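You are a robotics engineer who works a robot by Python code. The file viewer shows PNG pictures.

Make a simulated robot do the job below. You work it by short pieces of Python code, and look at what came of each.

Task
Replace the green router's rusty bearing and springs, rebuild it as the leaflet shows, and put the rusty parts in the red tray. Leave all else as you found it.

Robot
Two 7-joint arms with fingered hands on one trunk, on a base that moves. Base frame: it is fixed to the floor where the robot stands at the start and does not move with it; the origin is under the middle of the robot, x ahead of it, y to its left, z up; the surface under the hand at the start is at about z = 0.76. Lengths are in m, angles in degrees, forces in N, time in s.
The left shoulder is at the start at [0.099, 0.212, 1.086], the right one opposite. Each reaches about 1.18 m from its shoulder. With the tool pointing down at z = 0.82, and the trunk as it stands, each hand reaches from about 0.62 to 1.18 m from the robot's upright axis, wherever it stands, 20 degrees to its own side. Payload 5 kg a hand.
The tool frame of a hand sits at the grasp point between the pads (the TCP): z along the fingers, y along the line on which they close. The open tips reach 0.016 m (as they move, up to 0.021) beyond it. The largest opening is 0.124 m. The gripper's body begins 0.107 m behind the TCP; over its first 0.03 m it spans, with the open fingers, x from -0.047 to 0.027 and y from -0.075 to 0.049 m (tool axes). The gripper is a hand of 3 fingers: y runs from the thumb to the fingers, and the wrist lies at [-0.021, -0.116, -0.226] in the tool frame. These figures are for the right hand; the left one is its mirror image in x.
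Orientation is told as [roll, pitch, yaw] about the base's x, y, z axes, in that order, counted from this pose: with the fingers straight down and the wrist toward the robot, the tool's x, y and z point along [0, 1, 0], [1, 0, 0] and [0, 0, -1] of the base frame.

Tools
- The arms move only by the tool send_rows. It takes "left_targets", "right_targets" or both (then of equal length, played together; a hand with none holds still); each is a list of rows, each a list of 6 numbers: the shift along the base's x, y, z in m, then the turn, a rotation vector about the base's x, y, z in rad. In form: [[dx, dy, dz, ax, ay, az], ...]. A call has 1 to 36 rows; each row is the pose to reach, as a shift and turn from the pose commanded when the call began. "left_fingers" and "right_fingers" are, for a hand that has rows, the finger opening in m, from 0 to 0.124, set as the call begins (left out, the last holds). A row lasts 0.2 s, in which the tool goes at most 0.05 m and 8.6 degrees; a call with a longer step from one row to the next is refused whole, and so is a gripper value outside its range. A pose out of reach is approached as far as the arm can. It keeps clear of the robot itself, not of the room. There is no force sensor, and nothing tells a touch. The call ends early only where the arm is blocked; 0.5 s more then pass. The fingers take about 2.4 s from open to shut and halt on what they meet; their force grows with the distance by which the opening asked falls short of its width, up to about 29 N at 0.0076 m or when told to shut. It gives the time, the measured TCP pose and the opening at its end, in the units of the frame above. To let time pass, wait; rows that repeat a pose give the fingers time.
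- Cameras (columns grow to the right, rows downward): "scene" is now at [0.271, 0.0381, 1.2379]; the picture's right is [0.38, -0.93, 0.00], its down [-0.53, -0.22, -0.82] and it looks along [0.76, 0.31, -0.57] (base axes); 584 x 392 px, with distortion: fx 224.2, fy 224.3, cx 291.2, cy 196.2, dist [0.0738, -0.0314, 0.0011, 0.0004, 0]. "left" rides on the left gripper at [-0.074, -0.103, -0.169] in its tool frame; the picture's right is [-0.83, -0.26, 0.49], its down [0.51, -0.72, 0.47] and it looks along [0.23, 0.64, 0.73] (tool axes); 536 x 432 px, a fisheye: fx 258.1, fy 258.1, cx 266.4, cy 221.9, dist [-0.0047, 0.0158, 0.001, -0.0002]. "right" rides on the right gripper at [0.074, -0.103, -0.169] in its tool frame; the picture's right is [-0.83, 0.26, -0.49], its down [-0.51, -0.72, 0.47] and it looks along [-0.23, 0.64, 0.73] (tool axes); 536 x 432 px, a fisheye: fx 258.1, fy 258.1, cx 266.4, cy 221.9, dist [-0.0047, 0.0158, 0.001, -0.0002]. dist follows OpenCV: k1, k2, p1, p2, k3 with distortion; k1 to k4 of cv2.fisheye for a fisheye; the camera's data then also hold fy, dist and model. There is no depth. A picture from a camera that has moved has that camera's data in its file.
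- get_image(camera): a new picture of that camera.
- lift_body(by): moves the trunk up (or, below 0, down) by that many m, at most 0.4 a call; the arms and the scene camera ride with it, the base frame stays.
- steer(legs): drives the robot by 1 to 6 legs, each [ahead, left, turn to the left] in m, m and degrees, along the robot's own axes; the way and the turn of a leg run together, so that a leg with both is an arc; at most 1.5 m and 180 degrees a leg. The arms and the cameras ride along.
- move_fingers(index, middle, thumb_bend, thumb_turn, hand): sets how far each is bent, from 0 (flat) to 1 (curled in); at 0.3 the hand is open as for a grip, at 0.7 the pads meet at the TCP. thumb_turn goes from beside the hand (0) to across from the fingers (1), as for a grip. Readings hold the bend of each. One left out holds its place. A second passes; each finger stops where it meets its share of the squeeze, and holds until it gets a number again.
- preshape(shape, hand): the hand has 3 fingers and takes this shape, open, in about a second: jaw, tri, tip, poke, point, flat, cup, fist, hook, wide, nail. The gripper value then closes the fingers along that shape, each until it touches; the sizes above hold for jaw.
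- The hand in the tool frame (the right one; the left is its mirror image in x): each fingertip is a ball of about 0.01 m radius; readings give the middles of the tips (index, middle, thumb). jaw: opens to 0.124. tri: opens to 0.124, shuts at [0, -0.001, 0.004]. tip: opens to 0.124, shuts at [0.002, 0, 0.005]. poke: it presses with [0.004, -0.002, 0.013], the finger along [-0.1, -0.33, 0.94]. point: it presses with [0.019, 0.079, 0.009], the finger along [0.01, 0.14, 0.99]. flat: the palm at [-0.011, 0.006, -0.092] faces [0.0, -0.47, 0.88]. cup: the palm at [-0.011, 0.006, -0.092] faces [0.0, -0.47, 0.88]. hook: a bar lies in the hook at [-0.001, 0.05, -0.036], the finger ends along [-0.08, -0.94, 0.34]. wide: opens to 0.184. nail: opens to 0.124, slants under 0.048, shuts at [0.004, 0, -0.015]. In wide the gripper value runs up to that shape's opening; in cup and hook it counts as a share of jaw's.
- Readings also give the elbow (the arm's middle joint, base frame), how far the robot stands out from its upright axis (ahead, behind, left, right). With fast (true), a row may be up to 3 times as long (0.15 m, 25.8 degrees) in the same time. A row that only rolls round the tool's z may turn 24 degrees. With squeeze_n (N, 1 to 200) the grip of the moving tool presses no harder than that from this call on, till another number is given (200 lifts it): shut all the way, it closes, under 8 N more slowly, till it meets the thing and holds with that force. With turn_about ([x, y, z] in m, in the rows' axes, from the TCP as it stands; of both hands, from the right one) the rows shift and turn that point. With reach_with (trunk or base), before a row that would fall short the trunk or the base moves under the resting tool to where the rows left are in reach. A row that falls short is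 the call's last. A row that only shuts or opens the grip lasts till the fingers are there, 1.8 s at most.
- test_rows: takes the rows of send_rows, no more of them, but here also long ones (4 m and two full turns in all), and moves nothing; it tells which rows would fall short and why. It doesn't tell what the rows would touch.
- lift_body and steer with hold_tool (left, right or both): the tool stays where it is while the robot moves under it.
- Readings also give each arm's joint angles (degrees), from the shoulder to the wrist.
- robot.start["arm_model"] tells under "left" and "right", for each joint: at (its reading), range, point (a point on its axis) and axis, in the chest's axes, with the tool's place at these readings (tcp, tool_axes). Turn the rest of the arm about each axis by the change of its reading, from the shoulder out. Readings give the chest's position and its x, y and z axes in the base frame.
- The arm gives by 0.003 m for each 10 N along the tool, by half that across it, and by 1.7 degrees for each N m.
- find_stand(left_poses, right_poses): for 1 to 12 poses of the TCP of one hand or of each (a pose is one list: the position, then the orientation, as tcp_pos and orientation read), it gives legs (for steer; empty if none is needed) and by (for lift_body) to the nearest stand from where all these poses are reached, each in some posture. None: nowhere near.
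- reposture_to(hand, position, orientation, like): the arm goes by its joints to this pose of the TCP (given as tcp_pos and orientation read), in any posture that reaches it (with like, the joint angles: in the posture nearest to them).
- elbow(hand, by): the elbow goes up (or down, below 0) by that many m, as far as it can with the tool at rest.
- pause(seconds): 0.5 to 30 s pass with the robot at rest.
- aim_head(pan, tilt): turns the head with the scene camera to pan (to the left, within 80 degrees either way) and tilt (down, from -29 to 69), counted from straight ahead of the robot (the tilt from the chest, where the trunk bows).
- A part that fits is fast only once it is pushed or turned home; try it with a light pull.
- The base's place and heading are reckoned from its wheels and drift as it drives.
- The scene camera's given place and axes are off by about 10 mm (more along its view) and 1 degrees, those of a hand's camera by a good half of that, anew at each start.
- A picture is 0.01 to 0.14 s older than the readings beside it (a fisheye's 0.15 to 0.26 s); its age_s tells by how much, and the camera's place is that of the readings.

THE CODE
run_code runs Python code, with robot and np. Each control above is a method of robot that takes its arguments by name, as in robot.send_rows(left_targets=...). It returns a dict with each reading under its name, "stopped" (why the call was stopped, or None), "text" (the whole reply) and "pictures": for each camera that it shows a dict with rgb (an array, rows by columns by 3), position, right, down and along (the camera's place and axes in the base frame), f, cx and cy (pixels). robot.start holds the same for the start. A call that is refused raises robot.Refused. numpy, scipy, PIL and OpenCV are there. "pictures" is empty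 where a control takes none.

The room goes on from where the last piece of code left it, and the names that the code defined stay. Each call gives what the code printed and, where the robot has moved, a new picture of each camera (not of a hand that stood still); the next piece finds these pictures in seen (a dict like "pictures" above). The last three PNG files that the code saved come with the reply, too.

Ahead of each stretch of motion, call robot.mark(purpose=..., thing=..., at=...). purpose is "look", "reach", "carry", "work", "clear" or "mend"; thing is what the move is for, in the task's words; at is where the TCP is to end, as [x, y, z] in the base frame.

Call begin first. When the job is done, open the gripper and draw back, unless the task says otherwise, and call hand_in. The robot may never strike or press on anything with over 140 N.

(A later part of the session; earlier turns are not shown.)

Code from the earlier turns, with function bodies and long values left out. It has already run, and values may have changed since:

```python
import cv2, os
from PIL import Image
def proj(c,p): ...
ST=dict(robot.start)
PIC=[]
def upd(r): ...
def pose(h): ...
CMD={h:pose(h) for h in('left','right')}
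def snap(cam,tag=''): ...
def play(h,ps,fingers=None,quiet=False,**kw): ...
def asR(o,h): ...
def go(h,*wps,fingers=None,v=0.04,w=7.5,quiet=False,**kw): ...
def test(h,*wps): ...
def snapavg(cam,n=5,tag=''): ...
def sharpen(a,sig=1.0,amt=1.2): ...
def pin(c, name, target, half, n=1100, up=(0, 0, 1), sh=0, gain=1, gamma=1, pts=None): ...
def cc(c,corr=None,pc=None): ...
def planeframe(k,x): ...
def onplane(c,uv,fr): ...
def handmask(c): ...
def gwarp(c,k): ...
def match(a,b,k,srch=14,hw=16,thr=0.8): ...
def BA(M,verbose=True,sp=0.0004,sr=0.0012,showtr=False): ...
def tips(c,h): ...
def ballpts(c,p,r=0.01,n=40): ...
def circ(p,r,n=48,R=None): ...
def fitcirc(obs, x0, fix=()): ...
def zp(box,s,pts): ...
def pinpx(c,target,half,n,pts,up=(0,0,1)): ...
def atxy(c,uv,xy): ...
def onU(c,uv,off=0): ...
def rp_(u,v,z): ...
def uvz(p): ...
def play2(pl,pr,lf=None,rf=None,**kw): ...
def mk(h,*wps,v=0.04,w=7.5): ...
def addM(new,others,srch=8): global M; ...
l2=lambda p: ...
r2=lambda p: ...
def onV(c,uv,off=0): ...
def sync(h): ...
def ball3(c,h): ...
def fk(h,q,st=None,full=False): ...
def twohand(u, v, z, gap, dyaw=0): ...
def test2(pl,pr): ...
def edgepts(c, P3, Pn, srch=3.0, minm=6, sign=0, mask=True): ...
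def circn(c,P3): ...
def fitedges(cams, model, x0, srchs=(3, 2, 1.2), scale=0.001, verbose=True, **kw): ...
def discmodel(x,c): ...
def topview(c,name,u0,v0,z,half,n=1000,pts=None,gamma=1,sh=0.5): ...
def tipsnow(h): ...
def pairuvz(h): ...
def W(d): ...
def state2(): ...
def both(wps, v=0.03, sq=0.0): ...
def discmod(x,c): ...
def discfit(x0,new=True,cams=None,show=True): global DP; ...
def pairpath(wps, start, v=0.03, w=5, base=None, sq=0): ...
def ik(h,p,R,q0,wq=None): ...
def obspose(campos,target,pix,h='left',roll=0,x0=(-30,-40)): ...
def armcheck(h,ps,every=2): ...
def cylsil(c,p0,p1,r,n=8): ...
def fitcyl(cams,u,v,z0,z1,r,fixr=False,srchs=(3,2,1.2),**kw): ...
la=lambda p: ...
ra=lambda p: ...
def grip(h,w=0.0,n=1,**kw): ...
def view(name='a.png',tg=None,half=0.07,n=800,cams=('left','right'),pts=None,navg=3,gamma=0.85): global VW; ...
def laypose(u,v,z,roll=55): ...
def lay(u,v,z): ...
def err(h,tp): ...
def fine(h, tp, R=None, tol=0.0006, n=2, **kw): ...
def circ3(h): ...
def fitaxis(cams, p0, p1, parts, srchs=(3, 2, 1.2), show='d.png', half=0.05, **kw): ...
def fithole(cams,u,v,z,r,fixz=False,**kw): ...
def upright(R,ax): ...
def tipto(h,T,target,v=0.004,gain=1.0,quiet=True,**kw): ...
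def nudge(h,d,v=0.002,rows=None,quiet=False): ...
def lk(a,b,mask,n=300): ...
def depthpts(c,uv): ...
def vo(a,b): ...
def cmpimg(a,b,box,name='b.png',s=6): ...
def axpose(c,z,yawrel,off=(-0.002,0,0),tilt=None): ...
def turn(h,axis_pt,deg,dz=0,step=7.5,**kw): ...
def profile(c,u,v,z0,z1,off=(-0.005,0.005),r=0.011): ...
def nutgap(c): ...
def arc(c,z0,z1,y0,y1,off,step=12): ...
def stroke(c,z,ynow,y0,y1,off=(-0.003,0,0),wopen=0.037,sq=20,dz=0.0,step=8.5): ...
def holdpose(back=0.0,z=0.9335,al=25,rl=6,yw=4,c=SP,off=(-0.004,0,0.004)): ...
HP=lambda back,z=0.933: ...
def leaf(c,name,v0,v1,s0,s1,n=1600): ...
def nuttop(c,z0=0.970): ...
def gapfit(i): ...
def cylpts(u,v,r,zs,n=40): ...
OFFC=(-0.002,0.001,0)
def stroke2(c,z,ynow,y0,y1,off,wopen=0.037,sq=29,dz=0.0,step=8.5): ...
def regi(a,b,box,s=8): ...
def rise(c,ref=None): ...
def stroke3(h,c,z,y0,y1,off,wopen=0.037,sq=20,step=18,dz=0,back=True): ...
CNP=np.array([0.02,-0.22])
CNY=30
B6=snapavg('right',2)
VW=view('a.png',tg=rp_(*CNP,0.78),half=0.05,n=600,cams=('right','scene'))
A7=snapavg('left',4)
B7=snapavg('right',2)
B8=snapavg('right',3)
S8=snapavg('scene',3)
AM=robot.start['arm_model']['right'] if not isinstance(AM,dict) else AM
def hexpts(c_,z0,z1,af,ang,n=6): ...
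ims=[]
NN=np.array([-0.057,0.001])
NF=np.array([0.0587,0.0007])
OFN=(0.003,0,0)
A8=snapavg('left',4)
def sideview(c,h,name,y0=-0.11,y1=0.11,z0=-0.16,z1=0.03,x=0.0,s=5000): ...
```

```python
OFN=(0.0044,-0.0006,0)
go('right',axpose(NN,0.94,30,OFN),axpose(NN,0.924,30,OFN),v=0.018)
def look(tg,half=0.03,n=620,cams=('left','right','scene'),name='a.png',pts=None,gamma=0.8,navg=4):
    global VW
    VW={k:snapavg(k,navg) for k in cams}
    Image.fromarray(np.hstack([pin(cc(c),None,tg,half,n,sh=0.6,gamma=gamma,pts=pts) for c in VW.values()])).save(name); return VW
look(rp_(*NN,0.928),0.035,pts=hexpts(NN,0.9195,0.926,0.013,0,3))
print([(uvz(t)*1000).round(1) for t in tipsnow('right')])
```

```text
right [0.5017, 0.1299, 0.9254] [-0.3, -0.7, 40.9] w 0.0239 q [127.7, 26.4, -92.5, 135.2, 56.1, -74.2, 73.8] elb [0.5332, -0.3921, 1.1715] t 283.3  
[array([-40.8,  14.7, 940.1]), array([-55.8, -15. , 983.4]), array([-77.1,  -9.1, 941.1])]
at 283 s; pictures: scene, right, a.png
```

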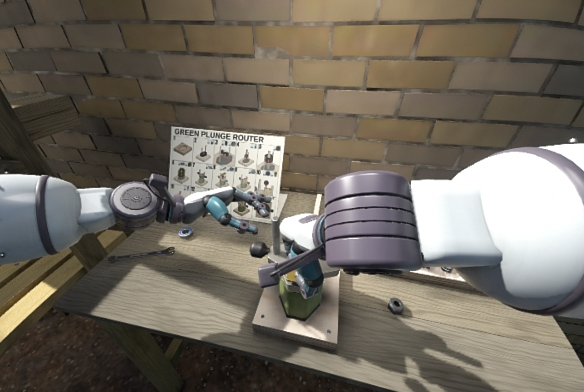

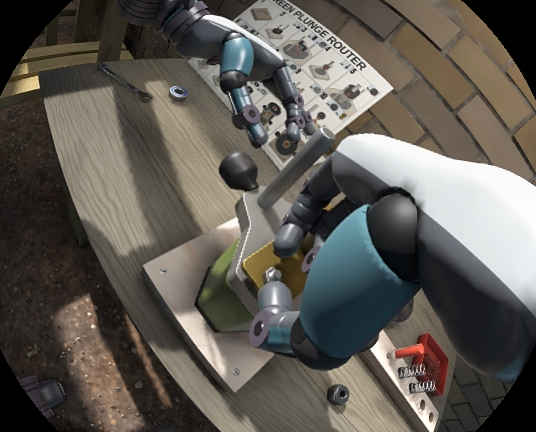

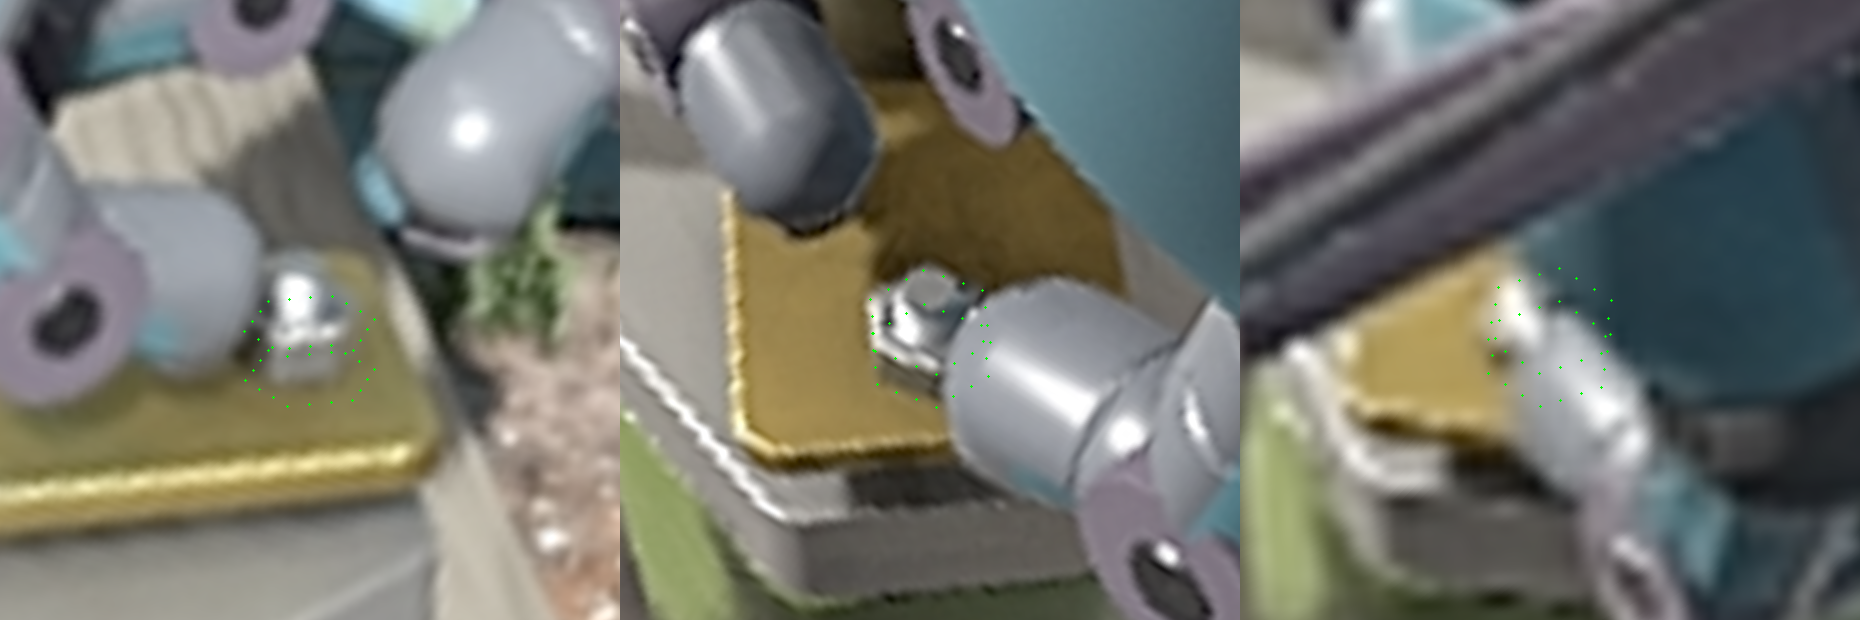

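```python
NNc=NN+[0.0012,-0.0012]
go('right',axpose(NNc,0.9175,30,OFN),v=0.004)
robot.mark(purpose='work',thing='near nut',at=[float(x) for x in rp_(*NN,0.9175)])
grip('right',0.0,squeeze_n=29)
look(rp_(*NN,0.926),0.028,cams=('left','right'),n=800); N0=VW
print([(uvz(t)*1000).round(1) for t in tipsnow('right')])
```

```text
right [0.5009, 0.1279, 0.921] [-0.5, -1.2, 41.1] w 0.0244 q [127.5, 26.5, -93.6, 135.4, 54.7, -73.7, 74.1] elb [0.5342, -0.3916, 1.173] t 284.2  
right [0.5016, 0.129, 0.9198] [-0.1, -0.2, 40.9] w 0.0057 q [127.5, 26.5, -93.4, 134.7, 56.0, -73.4, 73.6] elb [0.5306, -0.3952, 1.1723] t 286.2  
[[0.0058, 0.0117, -0.0153], [-0.0122, -0.0055, -0.0671], [0.0021, -0.0153, -0.0158]] give [-3.9  1.9  2.3]
[array([-49.5,   9.8, 935.1]), array([-55.4, -14.4, 986.9]), array([-70.9,  -7. , 935.5])]
at 286 s; pictures: scene, right, a.png
```

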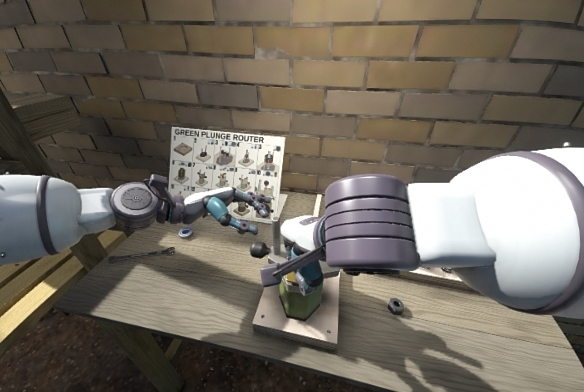

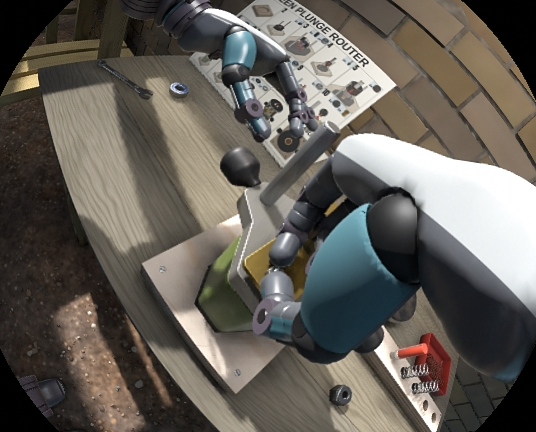

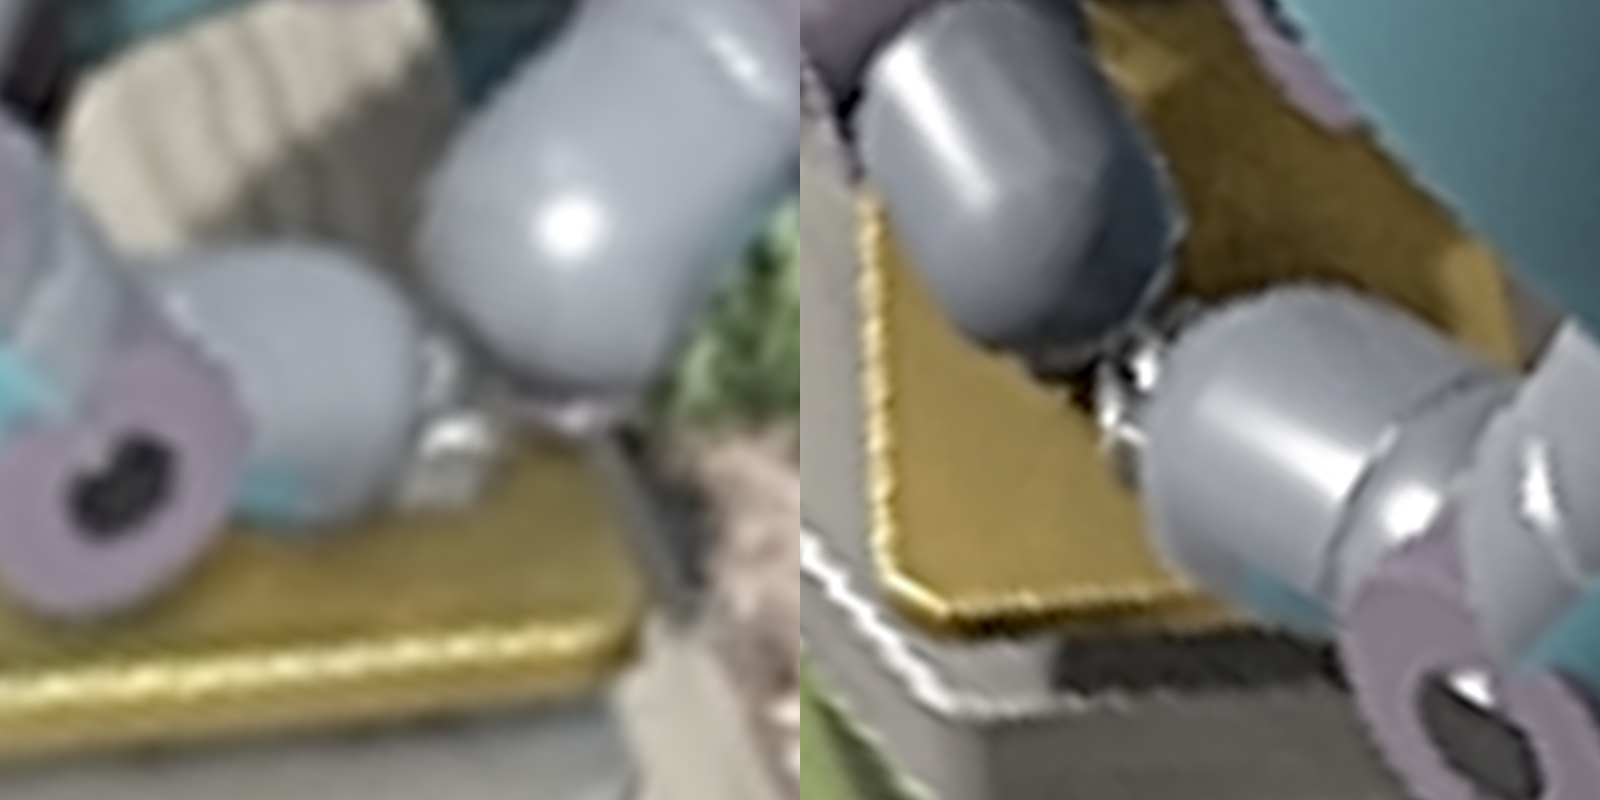

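```python
robot.mark(purpose='mend',thing='near nut',at=[float(x) for x in rp_(*NN,0.9175)])
play('right',[CMD['right']]+arc(NN,0.921,0.924,30,46,OFN,8)+arc(NN,0.924,0.923,46,90,OFN,8)+[axpose(NN,0.919,90,OFN),axpose(NN,0.9175,90,OFN)],fingers=0.024)
look(rp_(*NN,0.926),0.035,n=640,pts=hexpts(NN,0.9195,0.926,0.013,0,2)); N1=VW
print([(uvz(t)*1000).round(1) for t in tipsnow('right')],(pose('right')[0]-CMD['right'][0])*1000)
cmpimg(A7,N1['left'],(300,270,440,420),'b.png',7)
```

```text
right [0.5051, 0.1333, 0.9179] [0.2, -0.3, 100.8] w 0.0247 q [125.6, 29.8, -91.7, 120.9, 98.9, -52.0, -12.3] elb [0.5211, -0.4177, 1.153] t 289.7  
[array([-57.1,  24.7, 931.8]), array([-38.9,  -1.9, 974.4]), array([-55.4, -19.9, 933.9])] [0.0967 0.9031 0.4   ]
at 290 s; pictures: scene, right, a.png, b.png
```

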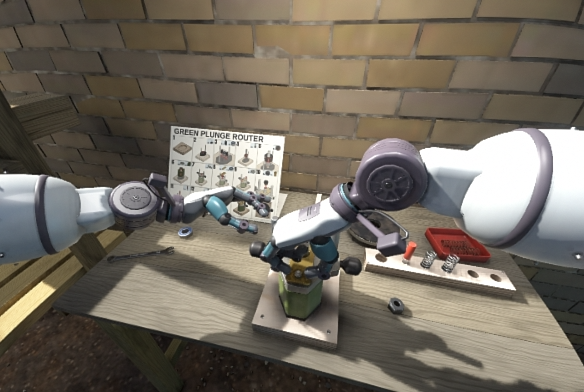

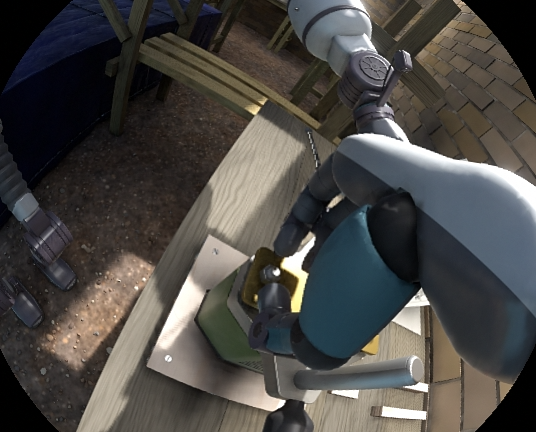

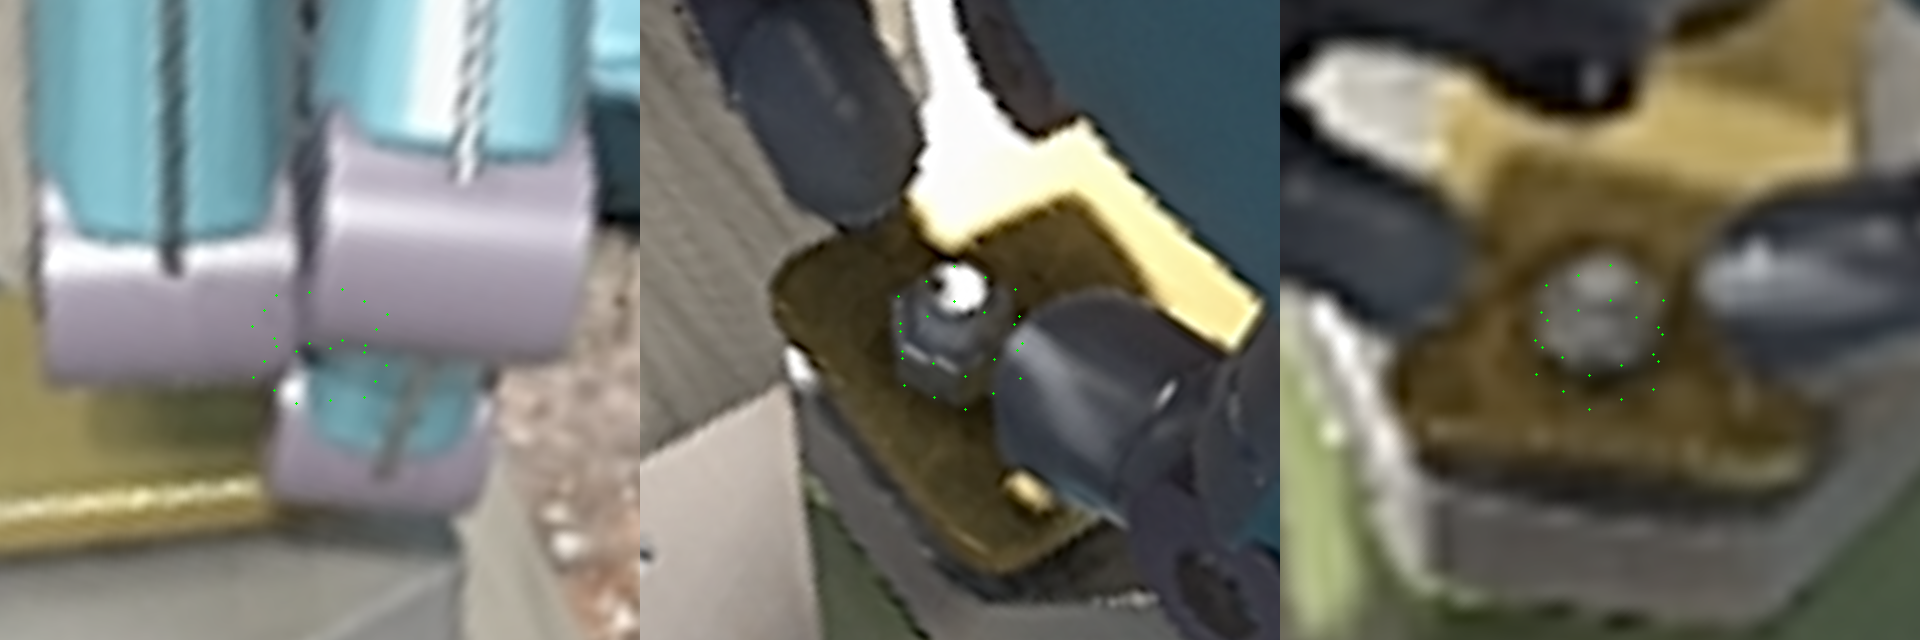

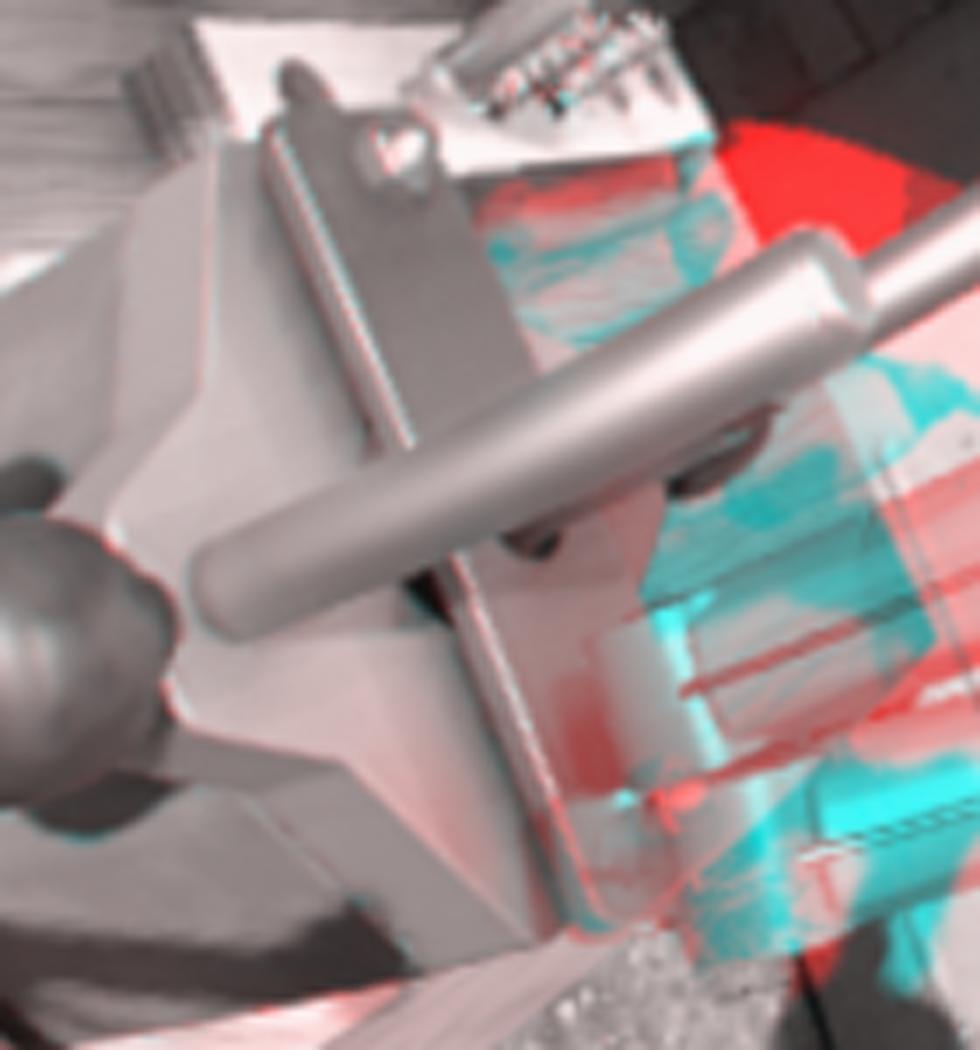

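```python
robot.mark(purpose='work',thing='near nut',at=[float(x) for x in rp_(*NN,0.9175)])
grip('right',0.0,squeeze_n=29)
look(rp_(*NN,0.926),0.025,cams=('right','scene'),n=800,gamma=0.6); N2=VW
print([(uvz(t)*1000).round(1) for t in tipsnow('right')])
Image.fromarray(np.hstack([topview(cc(c),None,NN[0],NN[1],0.926,0.015,600,gamma=0.6) for c in (N1['right'],N2['right'])])).save('b.png')
```

```text
right [0.5055, 0.1341, 0.9197] [0.2, -0.3, 100.7] w 0.0055 q [125.7, 29.8, -91.7, 120.9, 98.9, -52.0, -12.2] elb [0.5222, -0.4208, 1.1536] t 291.4  
[[0.0056, 0.0111, -0.0145], [-0.0131, -0.0033, -0.0609], [0.0026, -0.0155, -0.017]] give [0.5 1.7 2.2]
[array([-57.4,  14.2, 934.3]), array([-38.5,  -0.4, 980.5]), array([-54.3, -12.4, 936.6])]
at 291 s; pictures: scene, right, a.png, b.png
```

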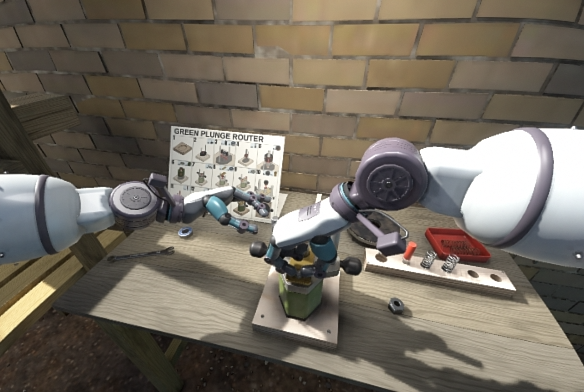

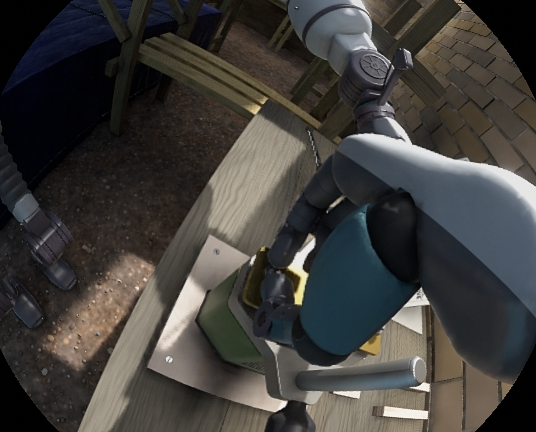

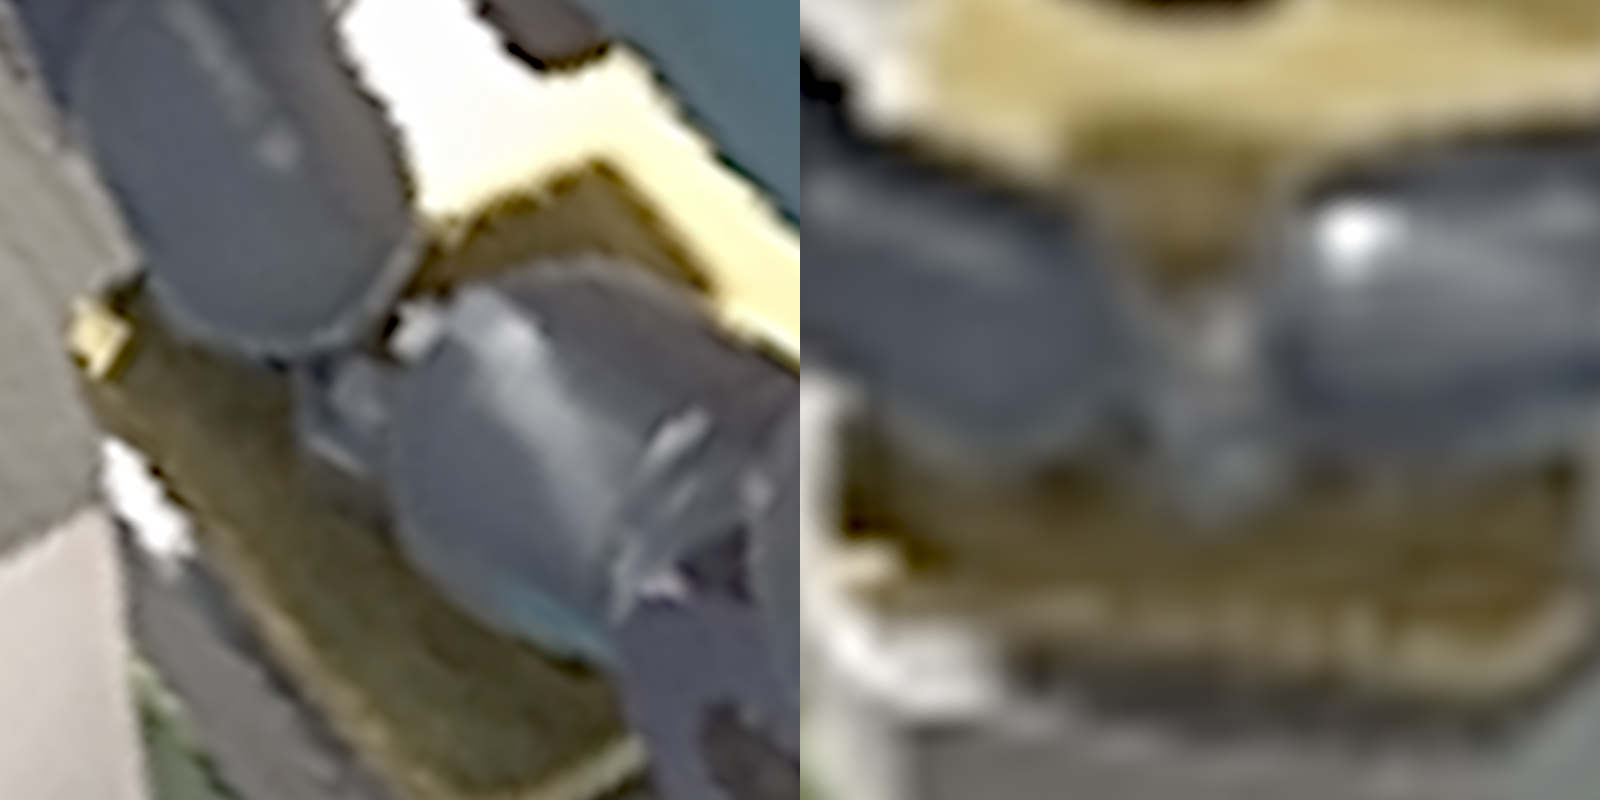

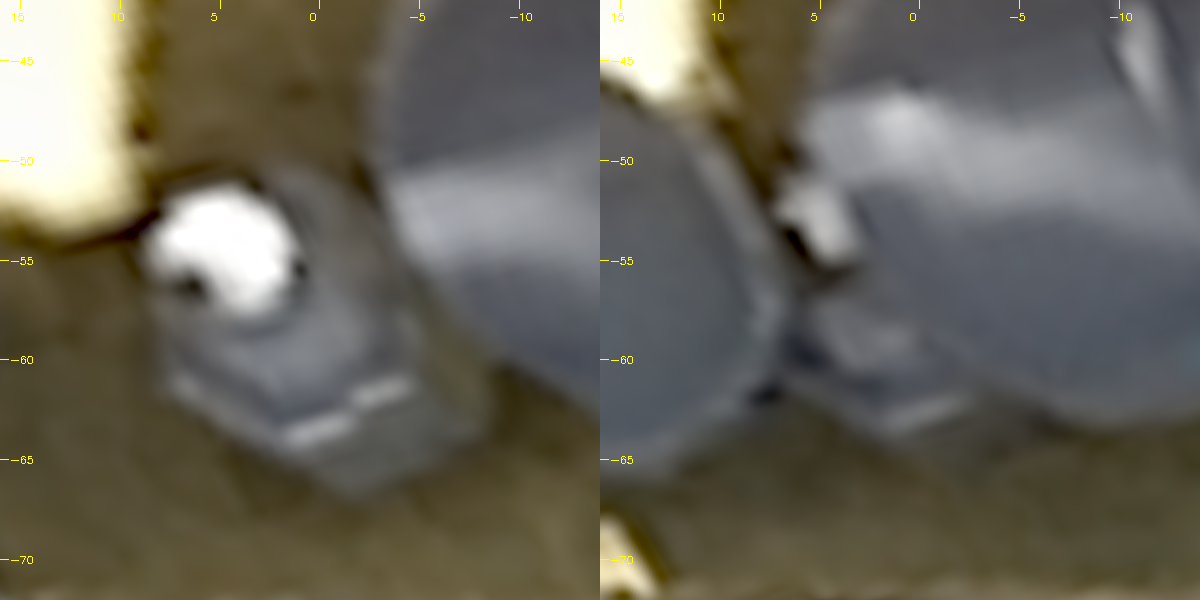

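```python
play('right',arc(NN,0.9170,0.9170,90,130,OFN,8))
print(ST['right_fingertips'],(pose('right')[0]-CMD['right'][0])*1000)
Bq1=snapavg('right',3)
play('right',[CMD['right']]+arc(NN,0.917,0.917,130,90,OFN,14),fingers=0.024)
look(rp_(*NN,0.926),0.025,cams=('right','scene'),n=700,gamma=0.6); N3=VW
Image.fromarray(np.hstack([topview(cc(c),None,NN[0],NN[1],0.926,0.015,600,gamma=0.6) for c in (N1['right'],Bq1,N3['right'])])).save('b.png')
```

```text
right [0.5034, 0.1379, 0.9185] [0.1, -0.6, 140.7] w 0.0048 q [119.7, 22.0, -85.5, 108.6, 119.1, -72.6, -58.1] elb [0.5468, -0.3559, 1.1152] t 292.8  
[[0.0056, 0.0118, -0.0142], [-0.0131, -0.0045, -0.0664], [0.0042, -0.0162, -0.0153]] [0.2821 3.1214 1.5   ]
right [0.506, 0.1346, 0.917] [0.1, 0.0, 101.0] w 0.0252 q [126.3, 29.7, -92.6, 120.9, 99.3, -51.3, -12.8] elb [0.5219, -0.418, 1.1614] t 295.3
at 295 s; pictures: scene, right, a.png, b.png
```

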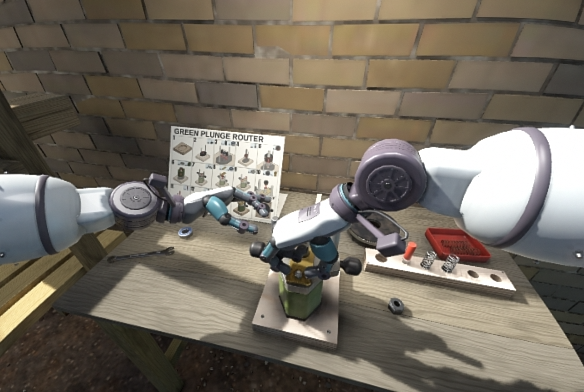

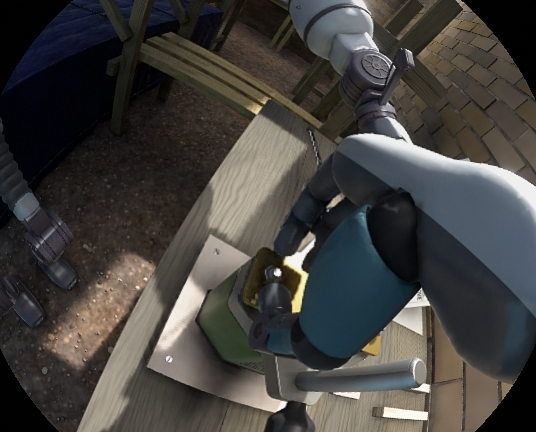

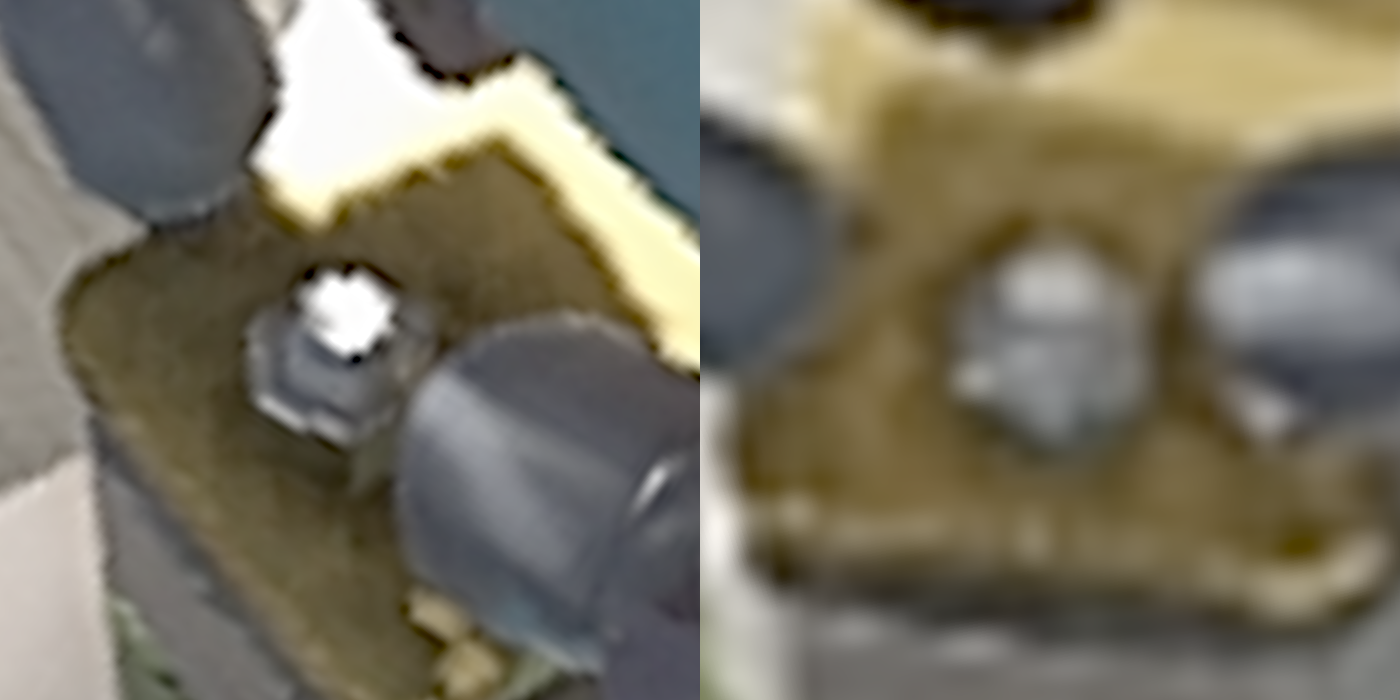

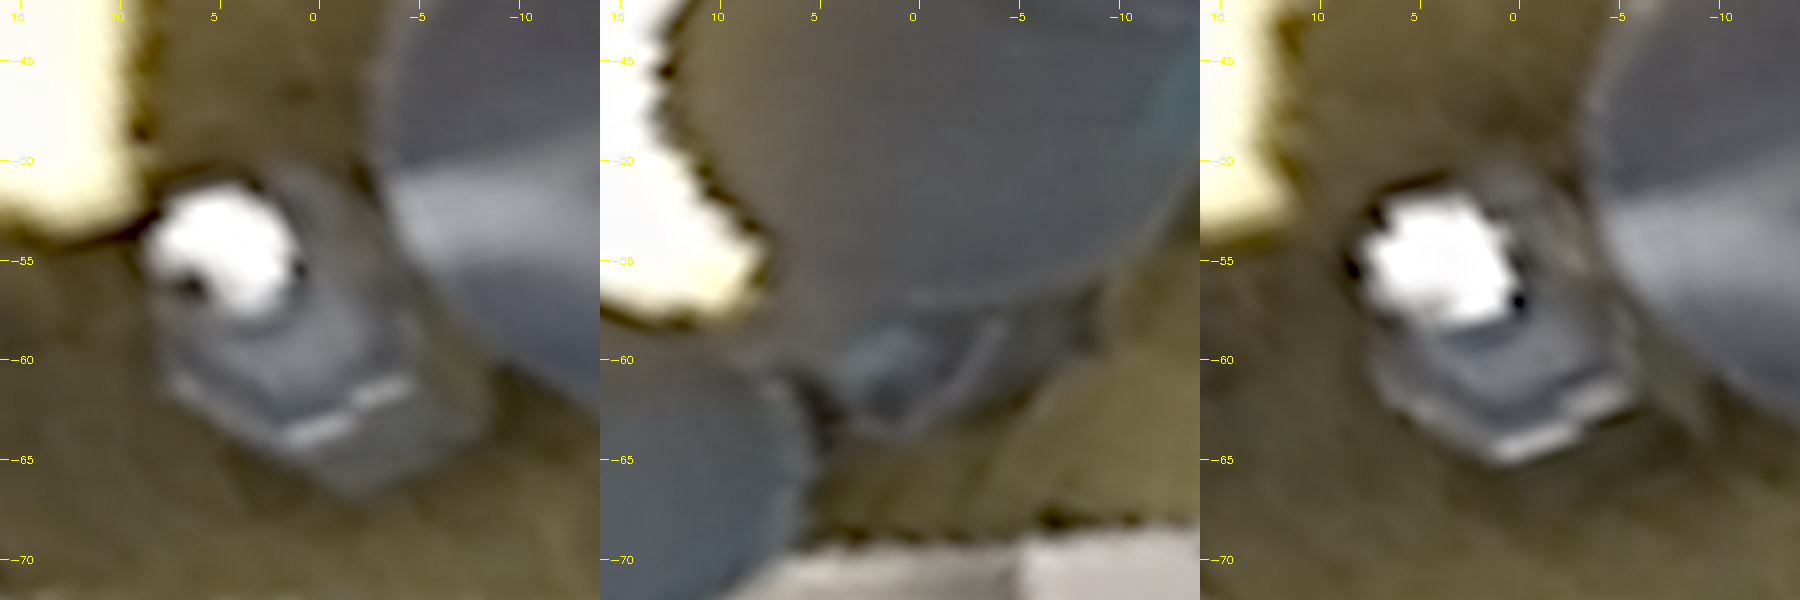

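```python
go('right',axpose(NN,0.9135,90,OFN),v=0.002)
look(rp_(*NN,0.926),0.025,cams=('right','scene'),n=700,gamma=0.6); N4=VW
vo(N3['right'],N4['right']); print(ST['right_fingertips'])
grip('right',0.0,squeeze_n=29)
look(rp_(*NN,0.926),0.025,cams=('right','scene'),n=700,gamma=0.6,name='b.png'); N5=VW
vo(N4['right'],N5['right'])
```

```text
right [0.5049, 0.1347, 0.916] [0.1, -0.3, 101.1] w 0.0257 q [126.0, 29.9, -92.7, 120.9, 99.1, -51.1, -13.0] elb [0.5221, -0.4187, 1.1574] t 296.1  
286 0.16 true tcp shift [ 0.19  0.6  -0.7 ] rot [0.19 0.   0.11] | reading [-1.1  0.3 -1. ] | cam reading [ 0.7 -1.2 -2.9]
[[0.0055, 0.0218, -0.0152], [-0.0133, -0.0037, -0.0574], [0.003, -0.0238, -0.0156]]
right [0.5049, 0.1348, 0.9157] [0.1, -0.3, 101.0] w 0.0149 q [125.9, 29.9, -92.7, 120.9, 99.1, -51.1, -13.0] elb [0.5221, -0.4187, 1.1574] t 296.9  
[[0.005, 0.0151, -0.0158], [-0.0133, -0.0037, -0.0574], [0.0032, -0.0186, -0.016]] give [-0.1  2.4  2.2]
293 0.069 true tcp shift [ 0.03  0.33 -0.01] rot [ 0.02  0.05 -0.02] | reading [ 0.   0.1 -0.3] | cam reading [ 0.1  0.1 -0.1]
at 297 s; pictures: scene, right, a.png, b.png
```

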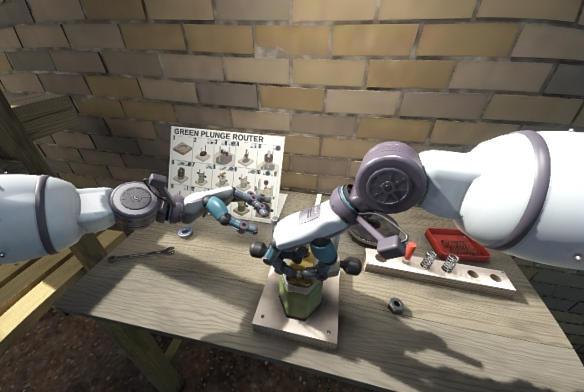

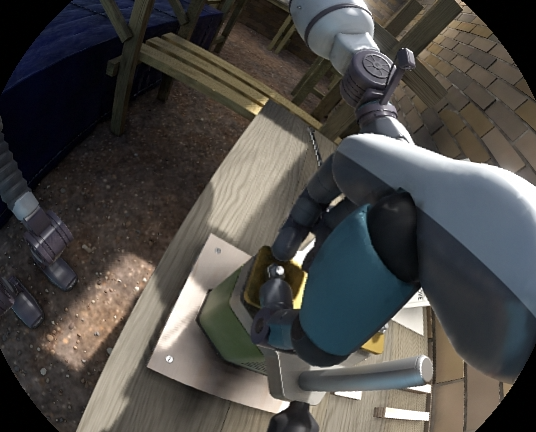

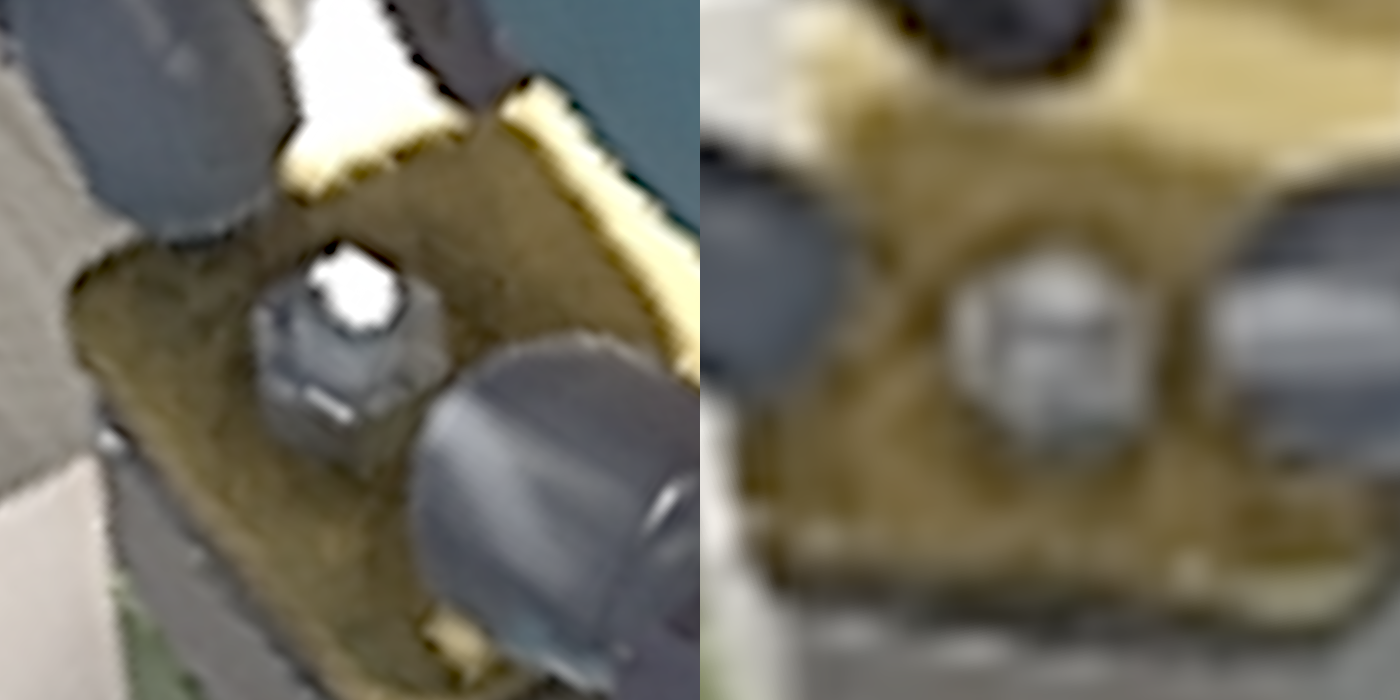

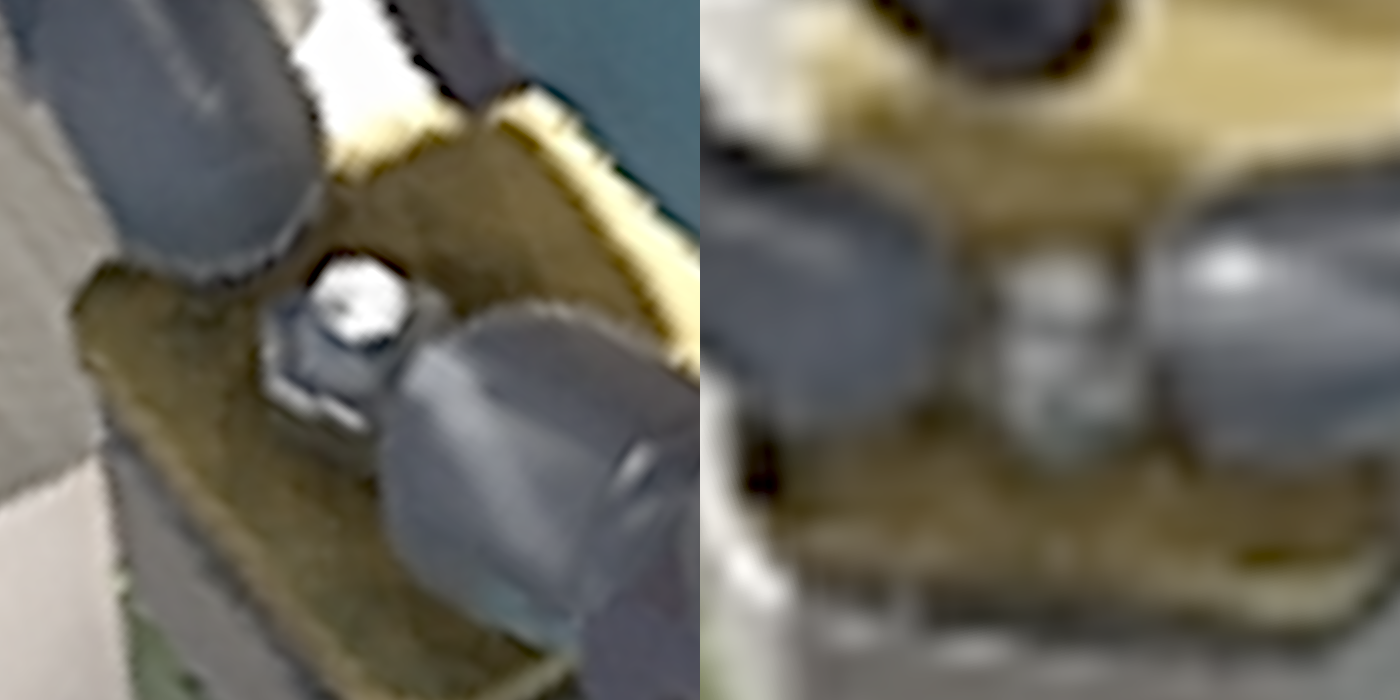

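```python
c=snap('right'); print(ST['clock'],ST['right_gripper_width'],ST['right_fingertips'],ST['right_bend']); print(ST['text'])
Image.fromarray(np.hstack([pin(cc(c),None,rp_(*NN,0.926),0.025,700,sh=0.5,gamma=0.6) for c in (N5['right'],snapavg('right',4))])).save('a.png')
```

```text
296.9 0.0149 [[0.005, 0.0151, -0.0158], [-0.0133, -0.0037, -0.0574], [0.0032, -0.0186, -0.016]] [0.74, 0.93, 0.5, 1.0]
taken
at 297 s; pictures: a.png
```

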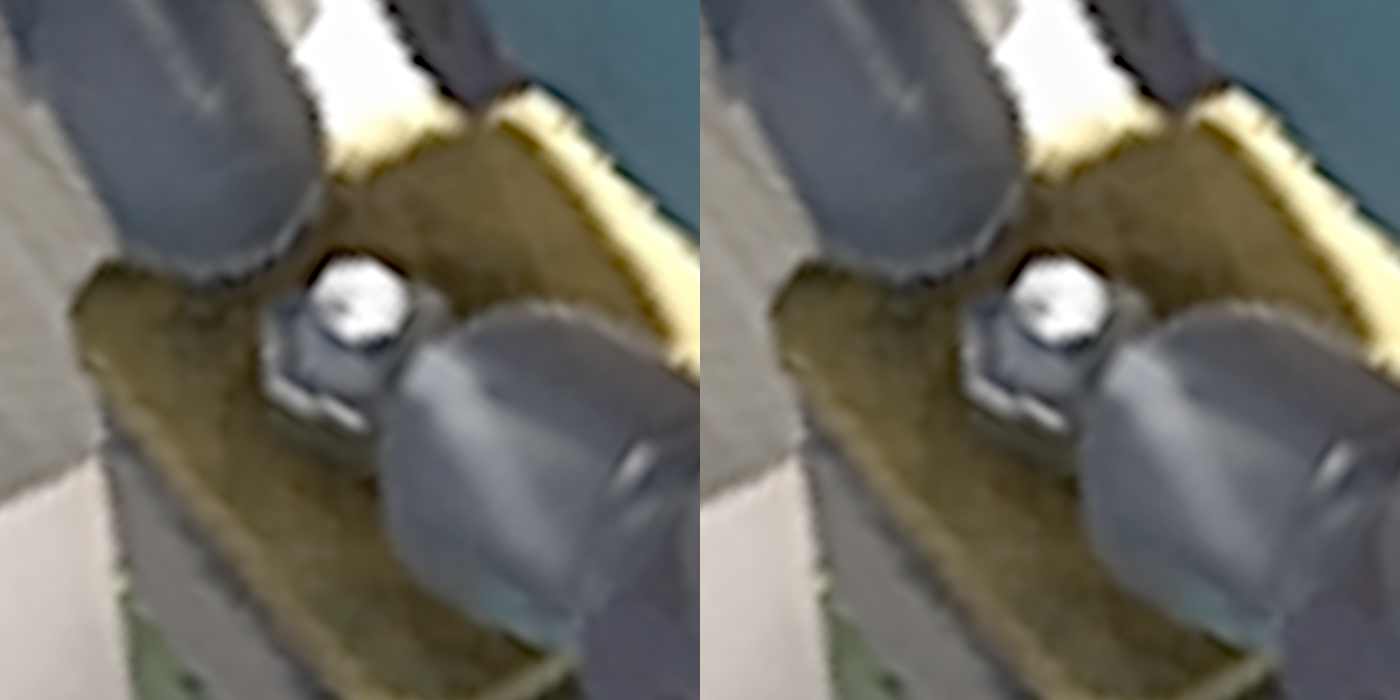

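```python
play('right',[axpose(NN,0.915,90,OFN)]*3,fingers=0.0,squeeze_n=29); print(ST['right_fingertips'],ST['right_bend']); print(ST['text'])
look(rp_(*NN,0.926),0.025,cams=('right','scene'),n=700,gamma=0.6,name='b.png'); N6=VW
vo(N5['right'],N6['right'])
```

```text
right [0.5047, 0.1329, 0.9157] [0.1, -0.2, 101.1] w 0.0066 q [126.0, 29.9, -92.6, 120.9, 99.1, -51.2, -12.9] elb [0.5211, -0.4184, 1.1587] t 298.0  
[[0.0064, 0.0125, -0.0142], [-0.0126, -0.0042, -0.0662], [0.0031, -0.0145, -0.0173]] [0.74, 0.98, 0.5, 1.0]
clock: 298.0
left_tcp_pos: [0.6066, 0.284, 0.9179]
left_orientation: [-65.0, 3.7, 6.4]
left_gripper_width: 0.0465
left_shape: fingers
left_bend: [0.57, 0.08, 0.5, 0.98]
left_fingertips: [[-0.009, 0.0289, 0.0048], [0.0153, 0.1165, -0.0118], [-0.0058, -0.0325, 0.0035]]
left_joint angles: [138.5, 92.6, -123.9, 124.8, 132.9, -12.6, 19.3]
left_elbow: [0.1002, 0.6926, 1.1232]
right_tcp_pos: [0.5047, 0.1329, 0.9157]
right_orientation: [0.1, -0.2, 101.1]
right_gripper_width: 0.0066
right_shape: nail
right_bend: [0.74, 0.98, 0.5, 1.0]
right_fingertips: [[0.0064, 0.0125, -0.0142], [-0.0126, -0.0042, -0.0662], [0.0031, -0.0145, -0.0173]]
right_joint angles: [126.0, 29.9, -92.6, 120.9, 99.1, -51.2, -12.9]
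right_elbow: [0.5211, -0.4184, 1.1587]
right joints allow a turn about the tool's z of: [160.0, -180.0]
trunk travel left (down, up): [-0.333, 0.23]
robot x, y, heading: [0.0006, 0.0024, -0.1]
stands out: [0.735, 0.288, 0.772, 0.492]
chest position: [0.0724, 0.0003, 1.1506]
chest axes: [[0.8343, 0.0001, -0.5513], [0.0, 1.0, 0.0001], [0.5513, -0.0001, 0.8343]]
head pan, tilt: [22.3, 34.8]
288 0.067 true tcp shift [ 0.06 -0.49  0.12] rot [-0.05 -0.04 -0.02] | reading [-0.5 -1.8  0. ] | cam reading [-1.5  0.2  1.8]
at 298 s; pictures: scene, right, b.png
```

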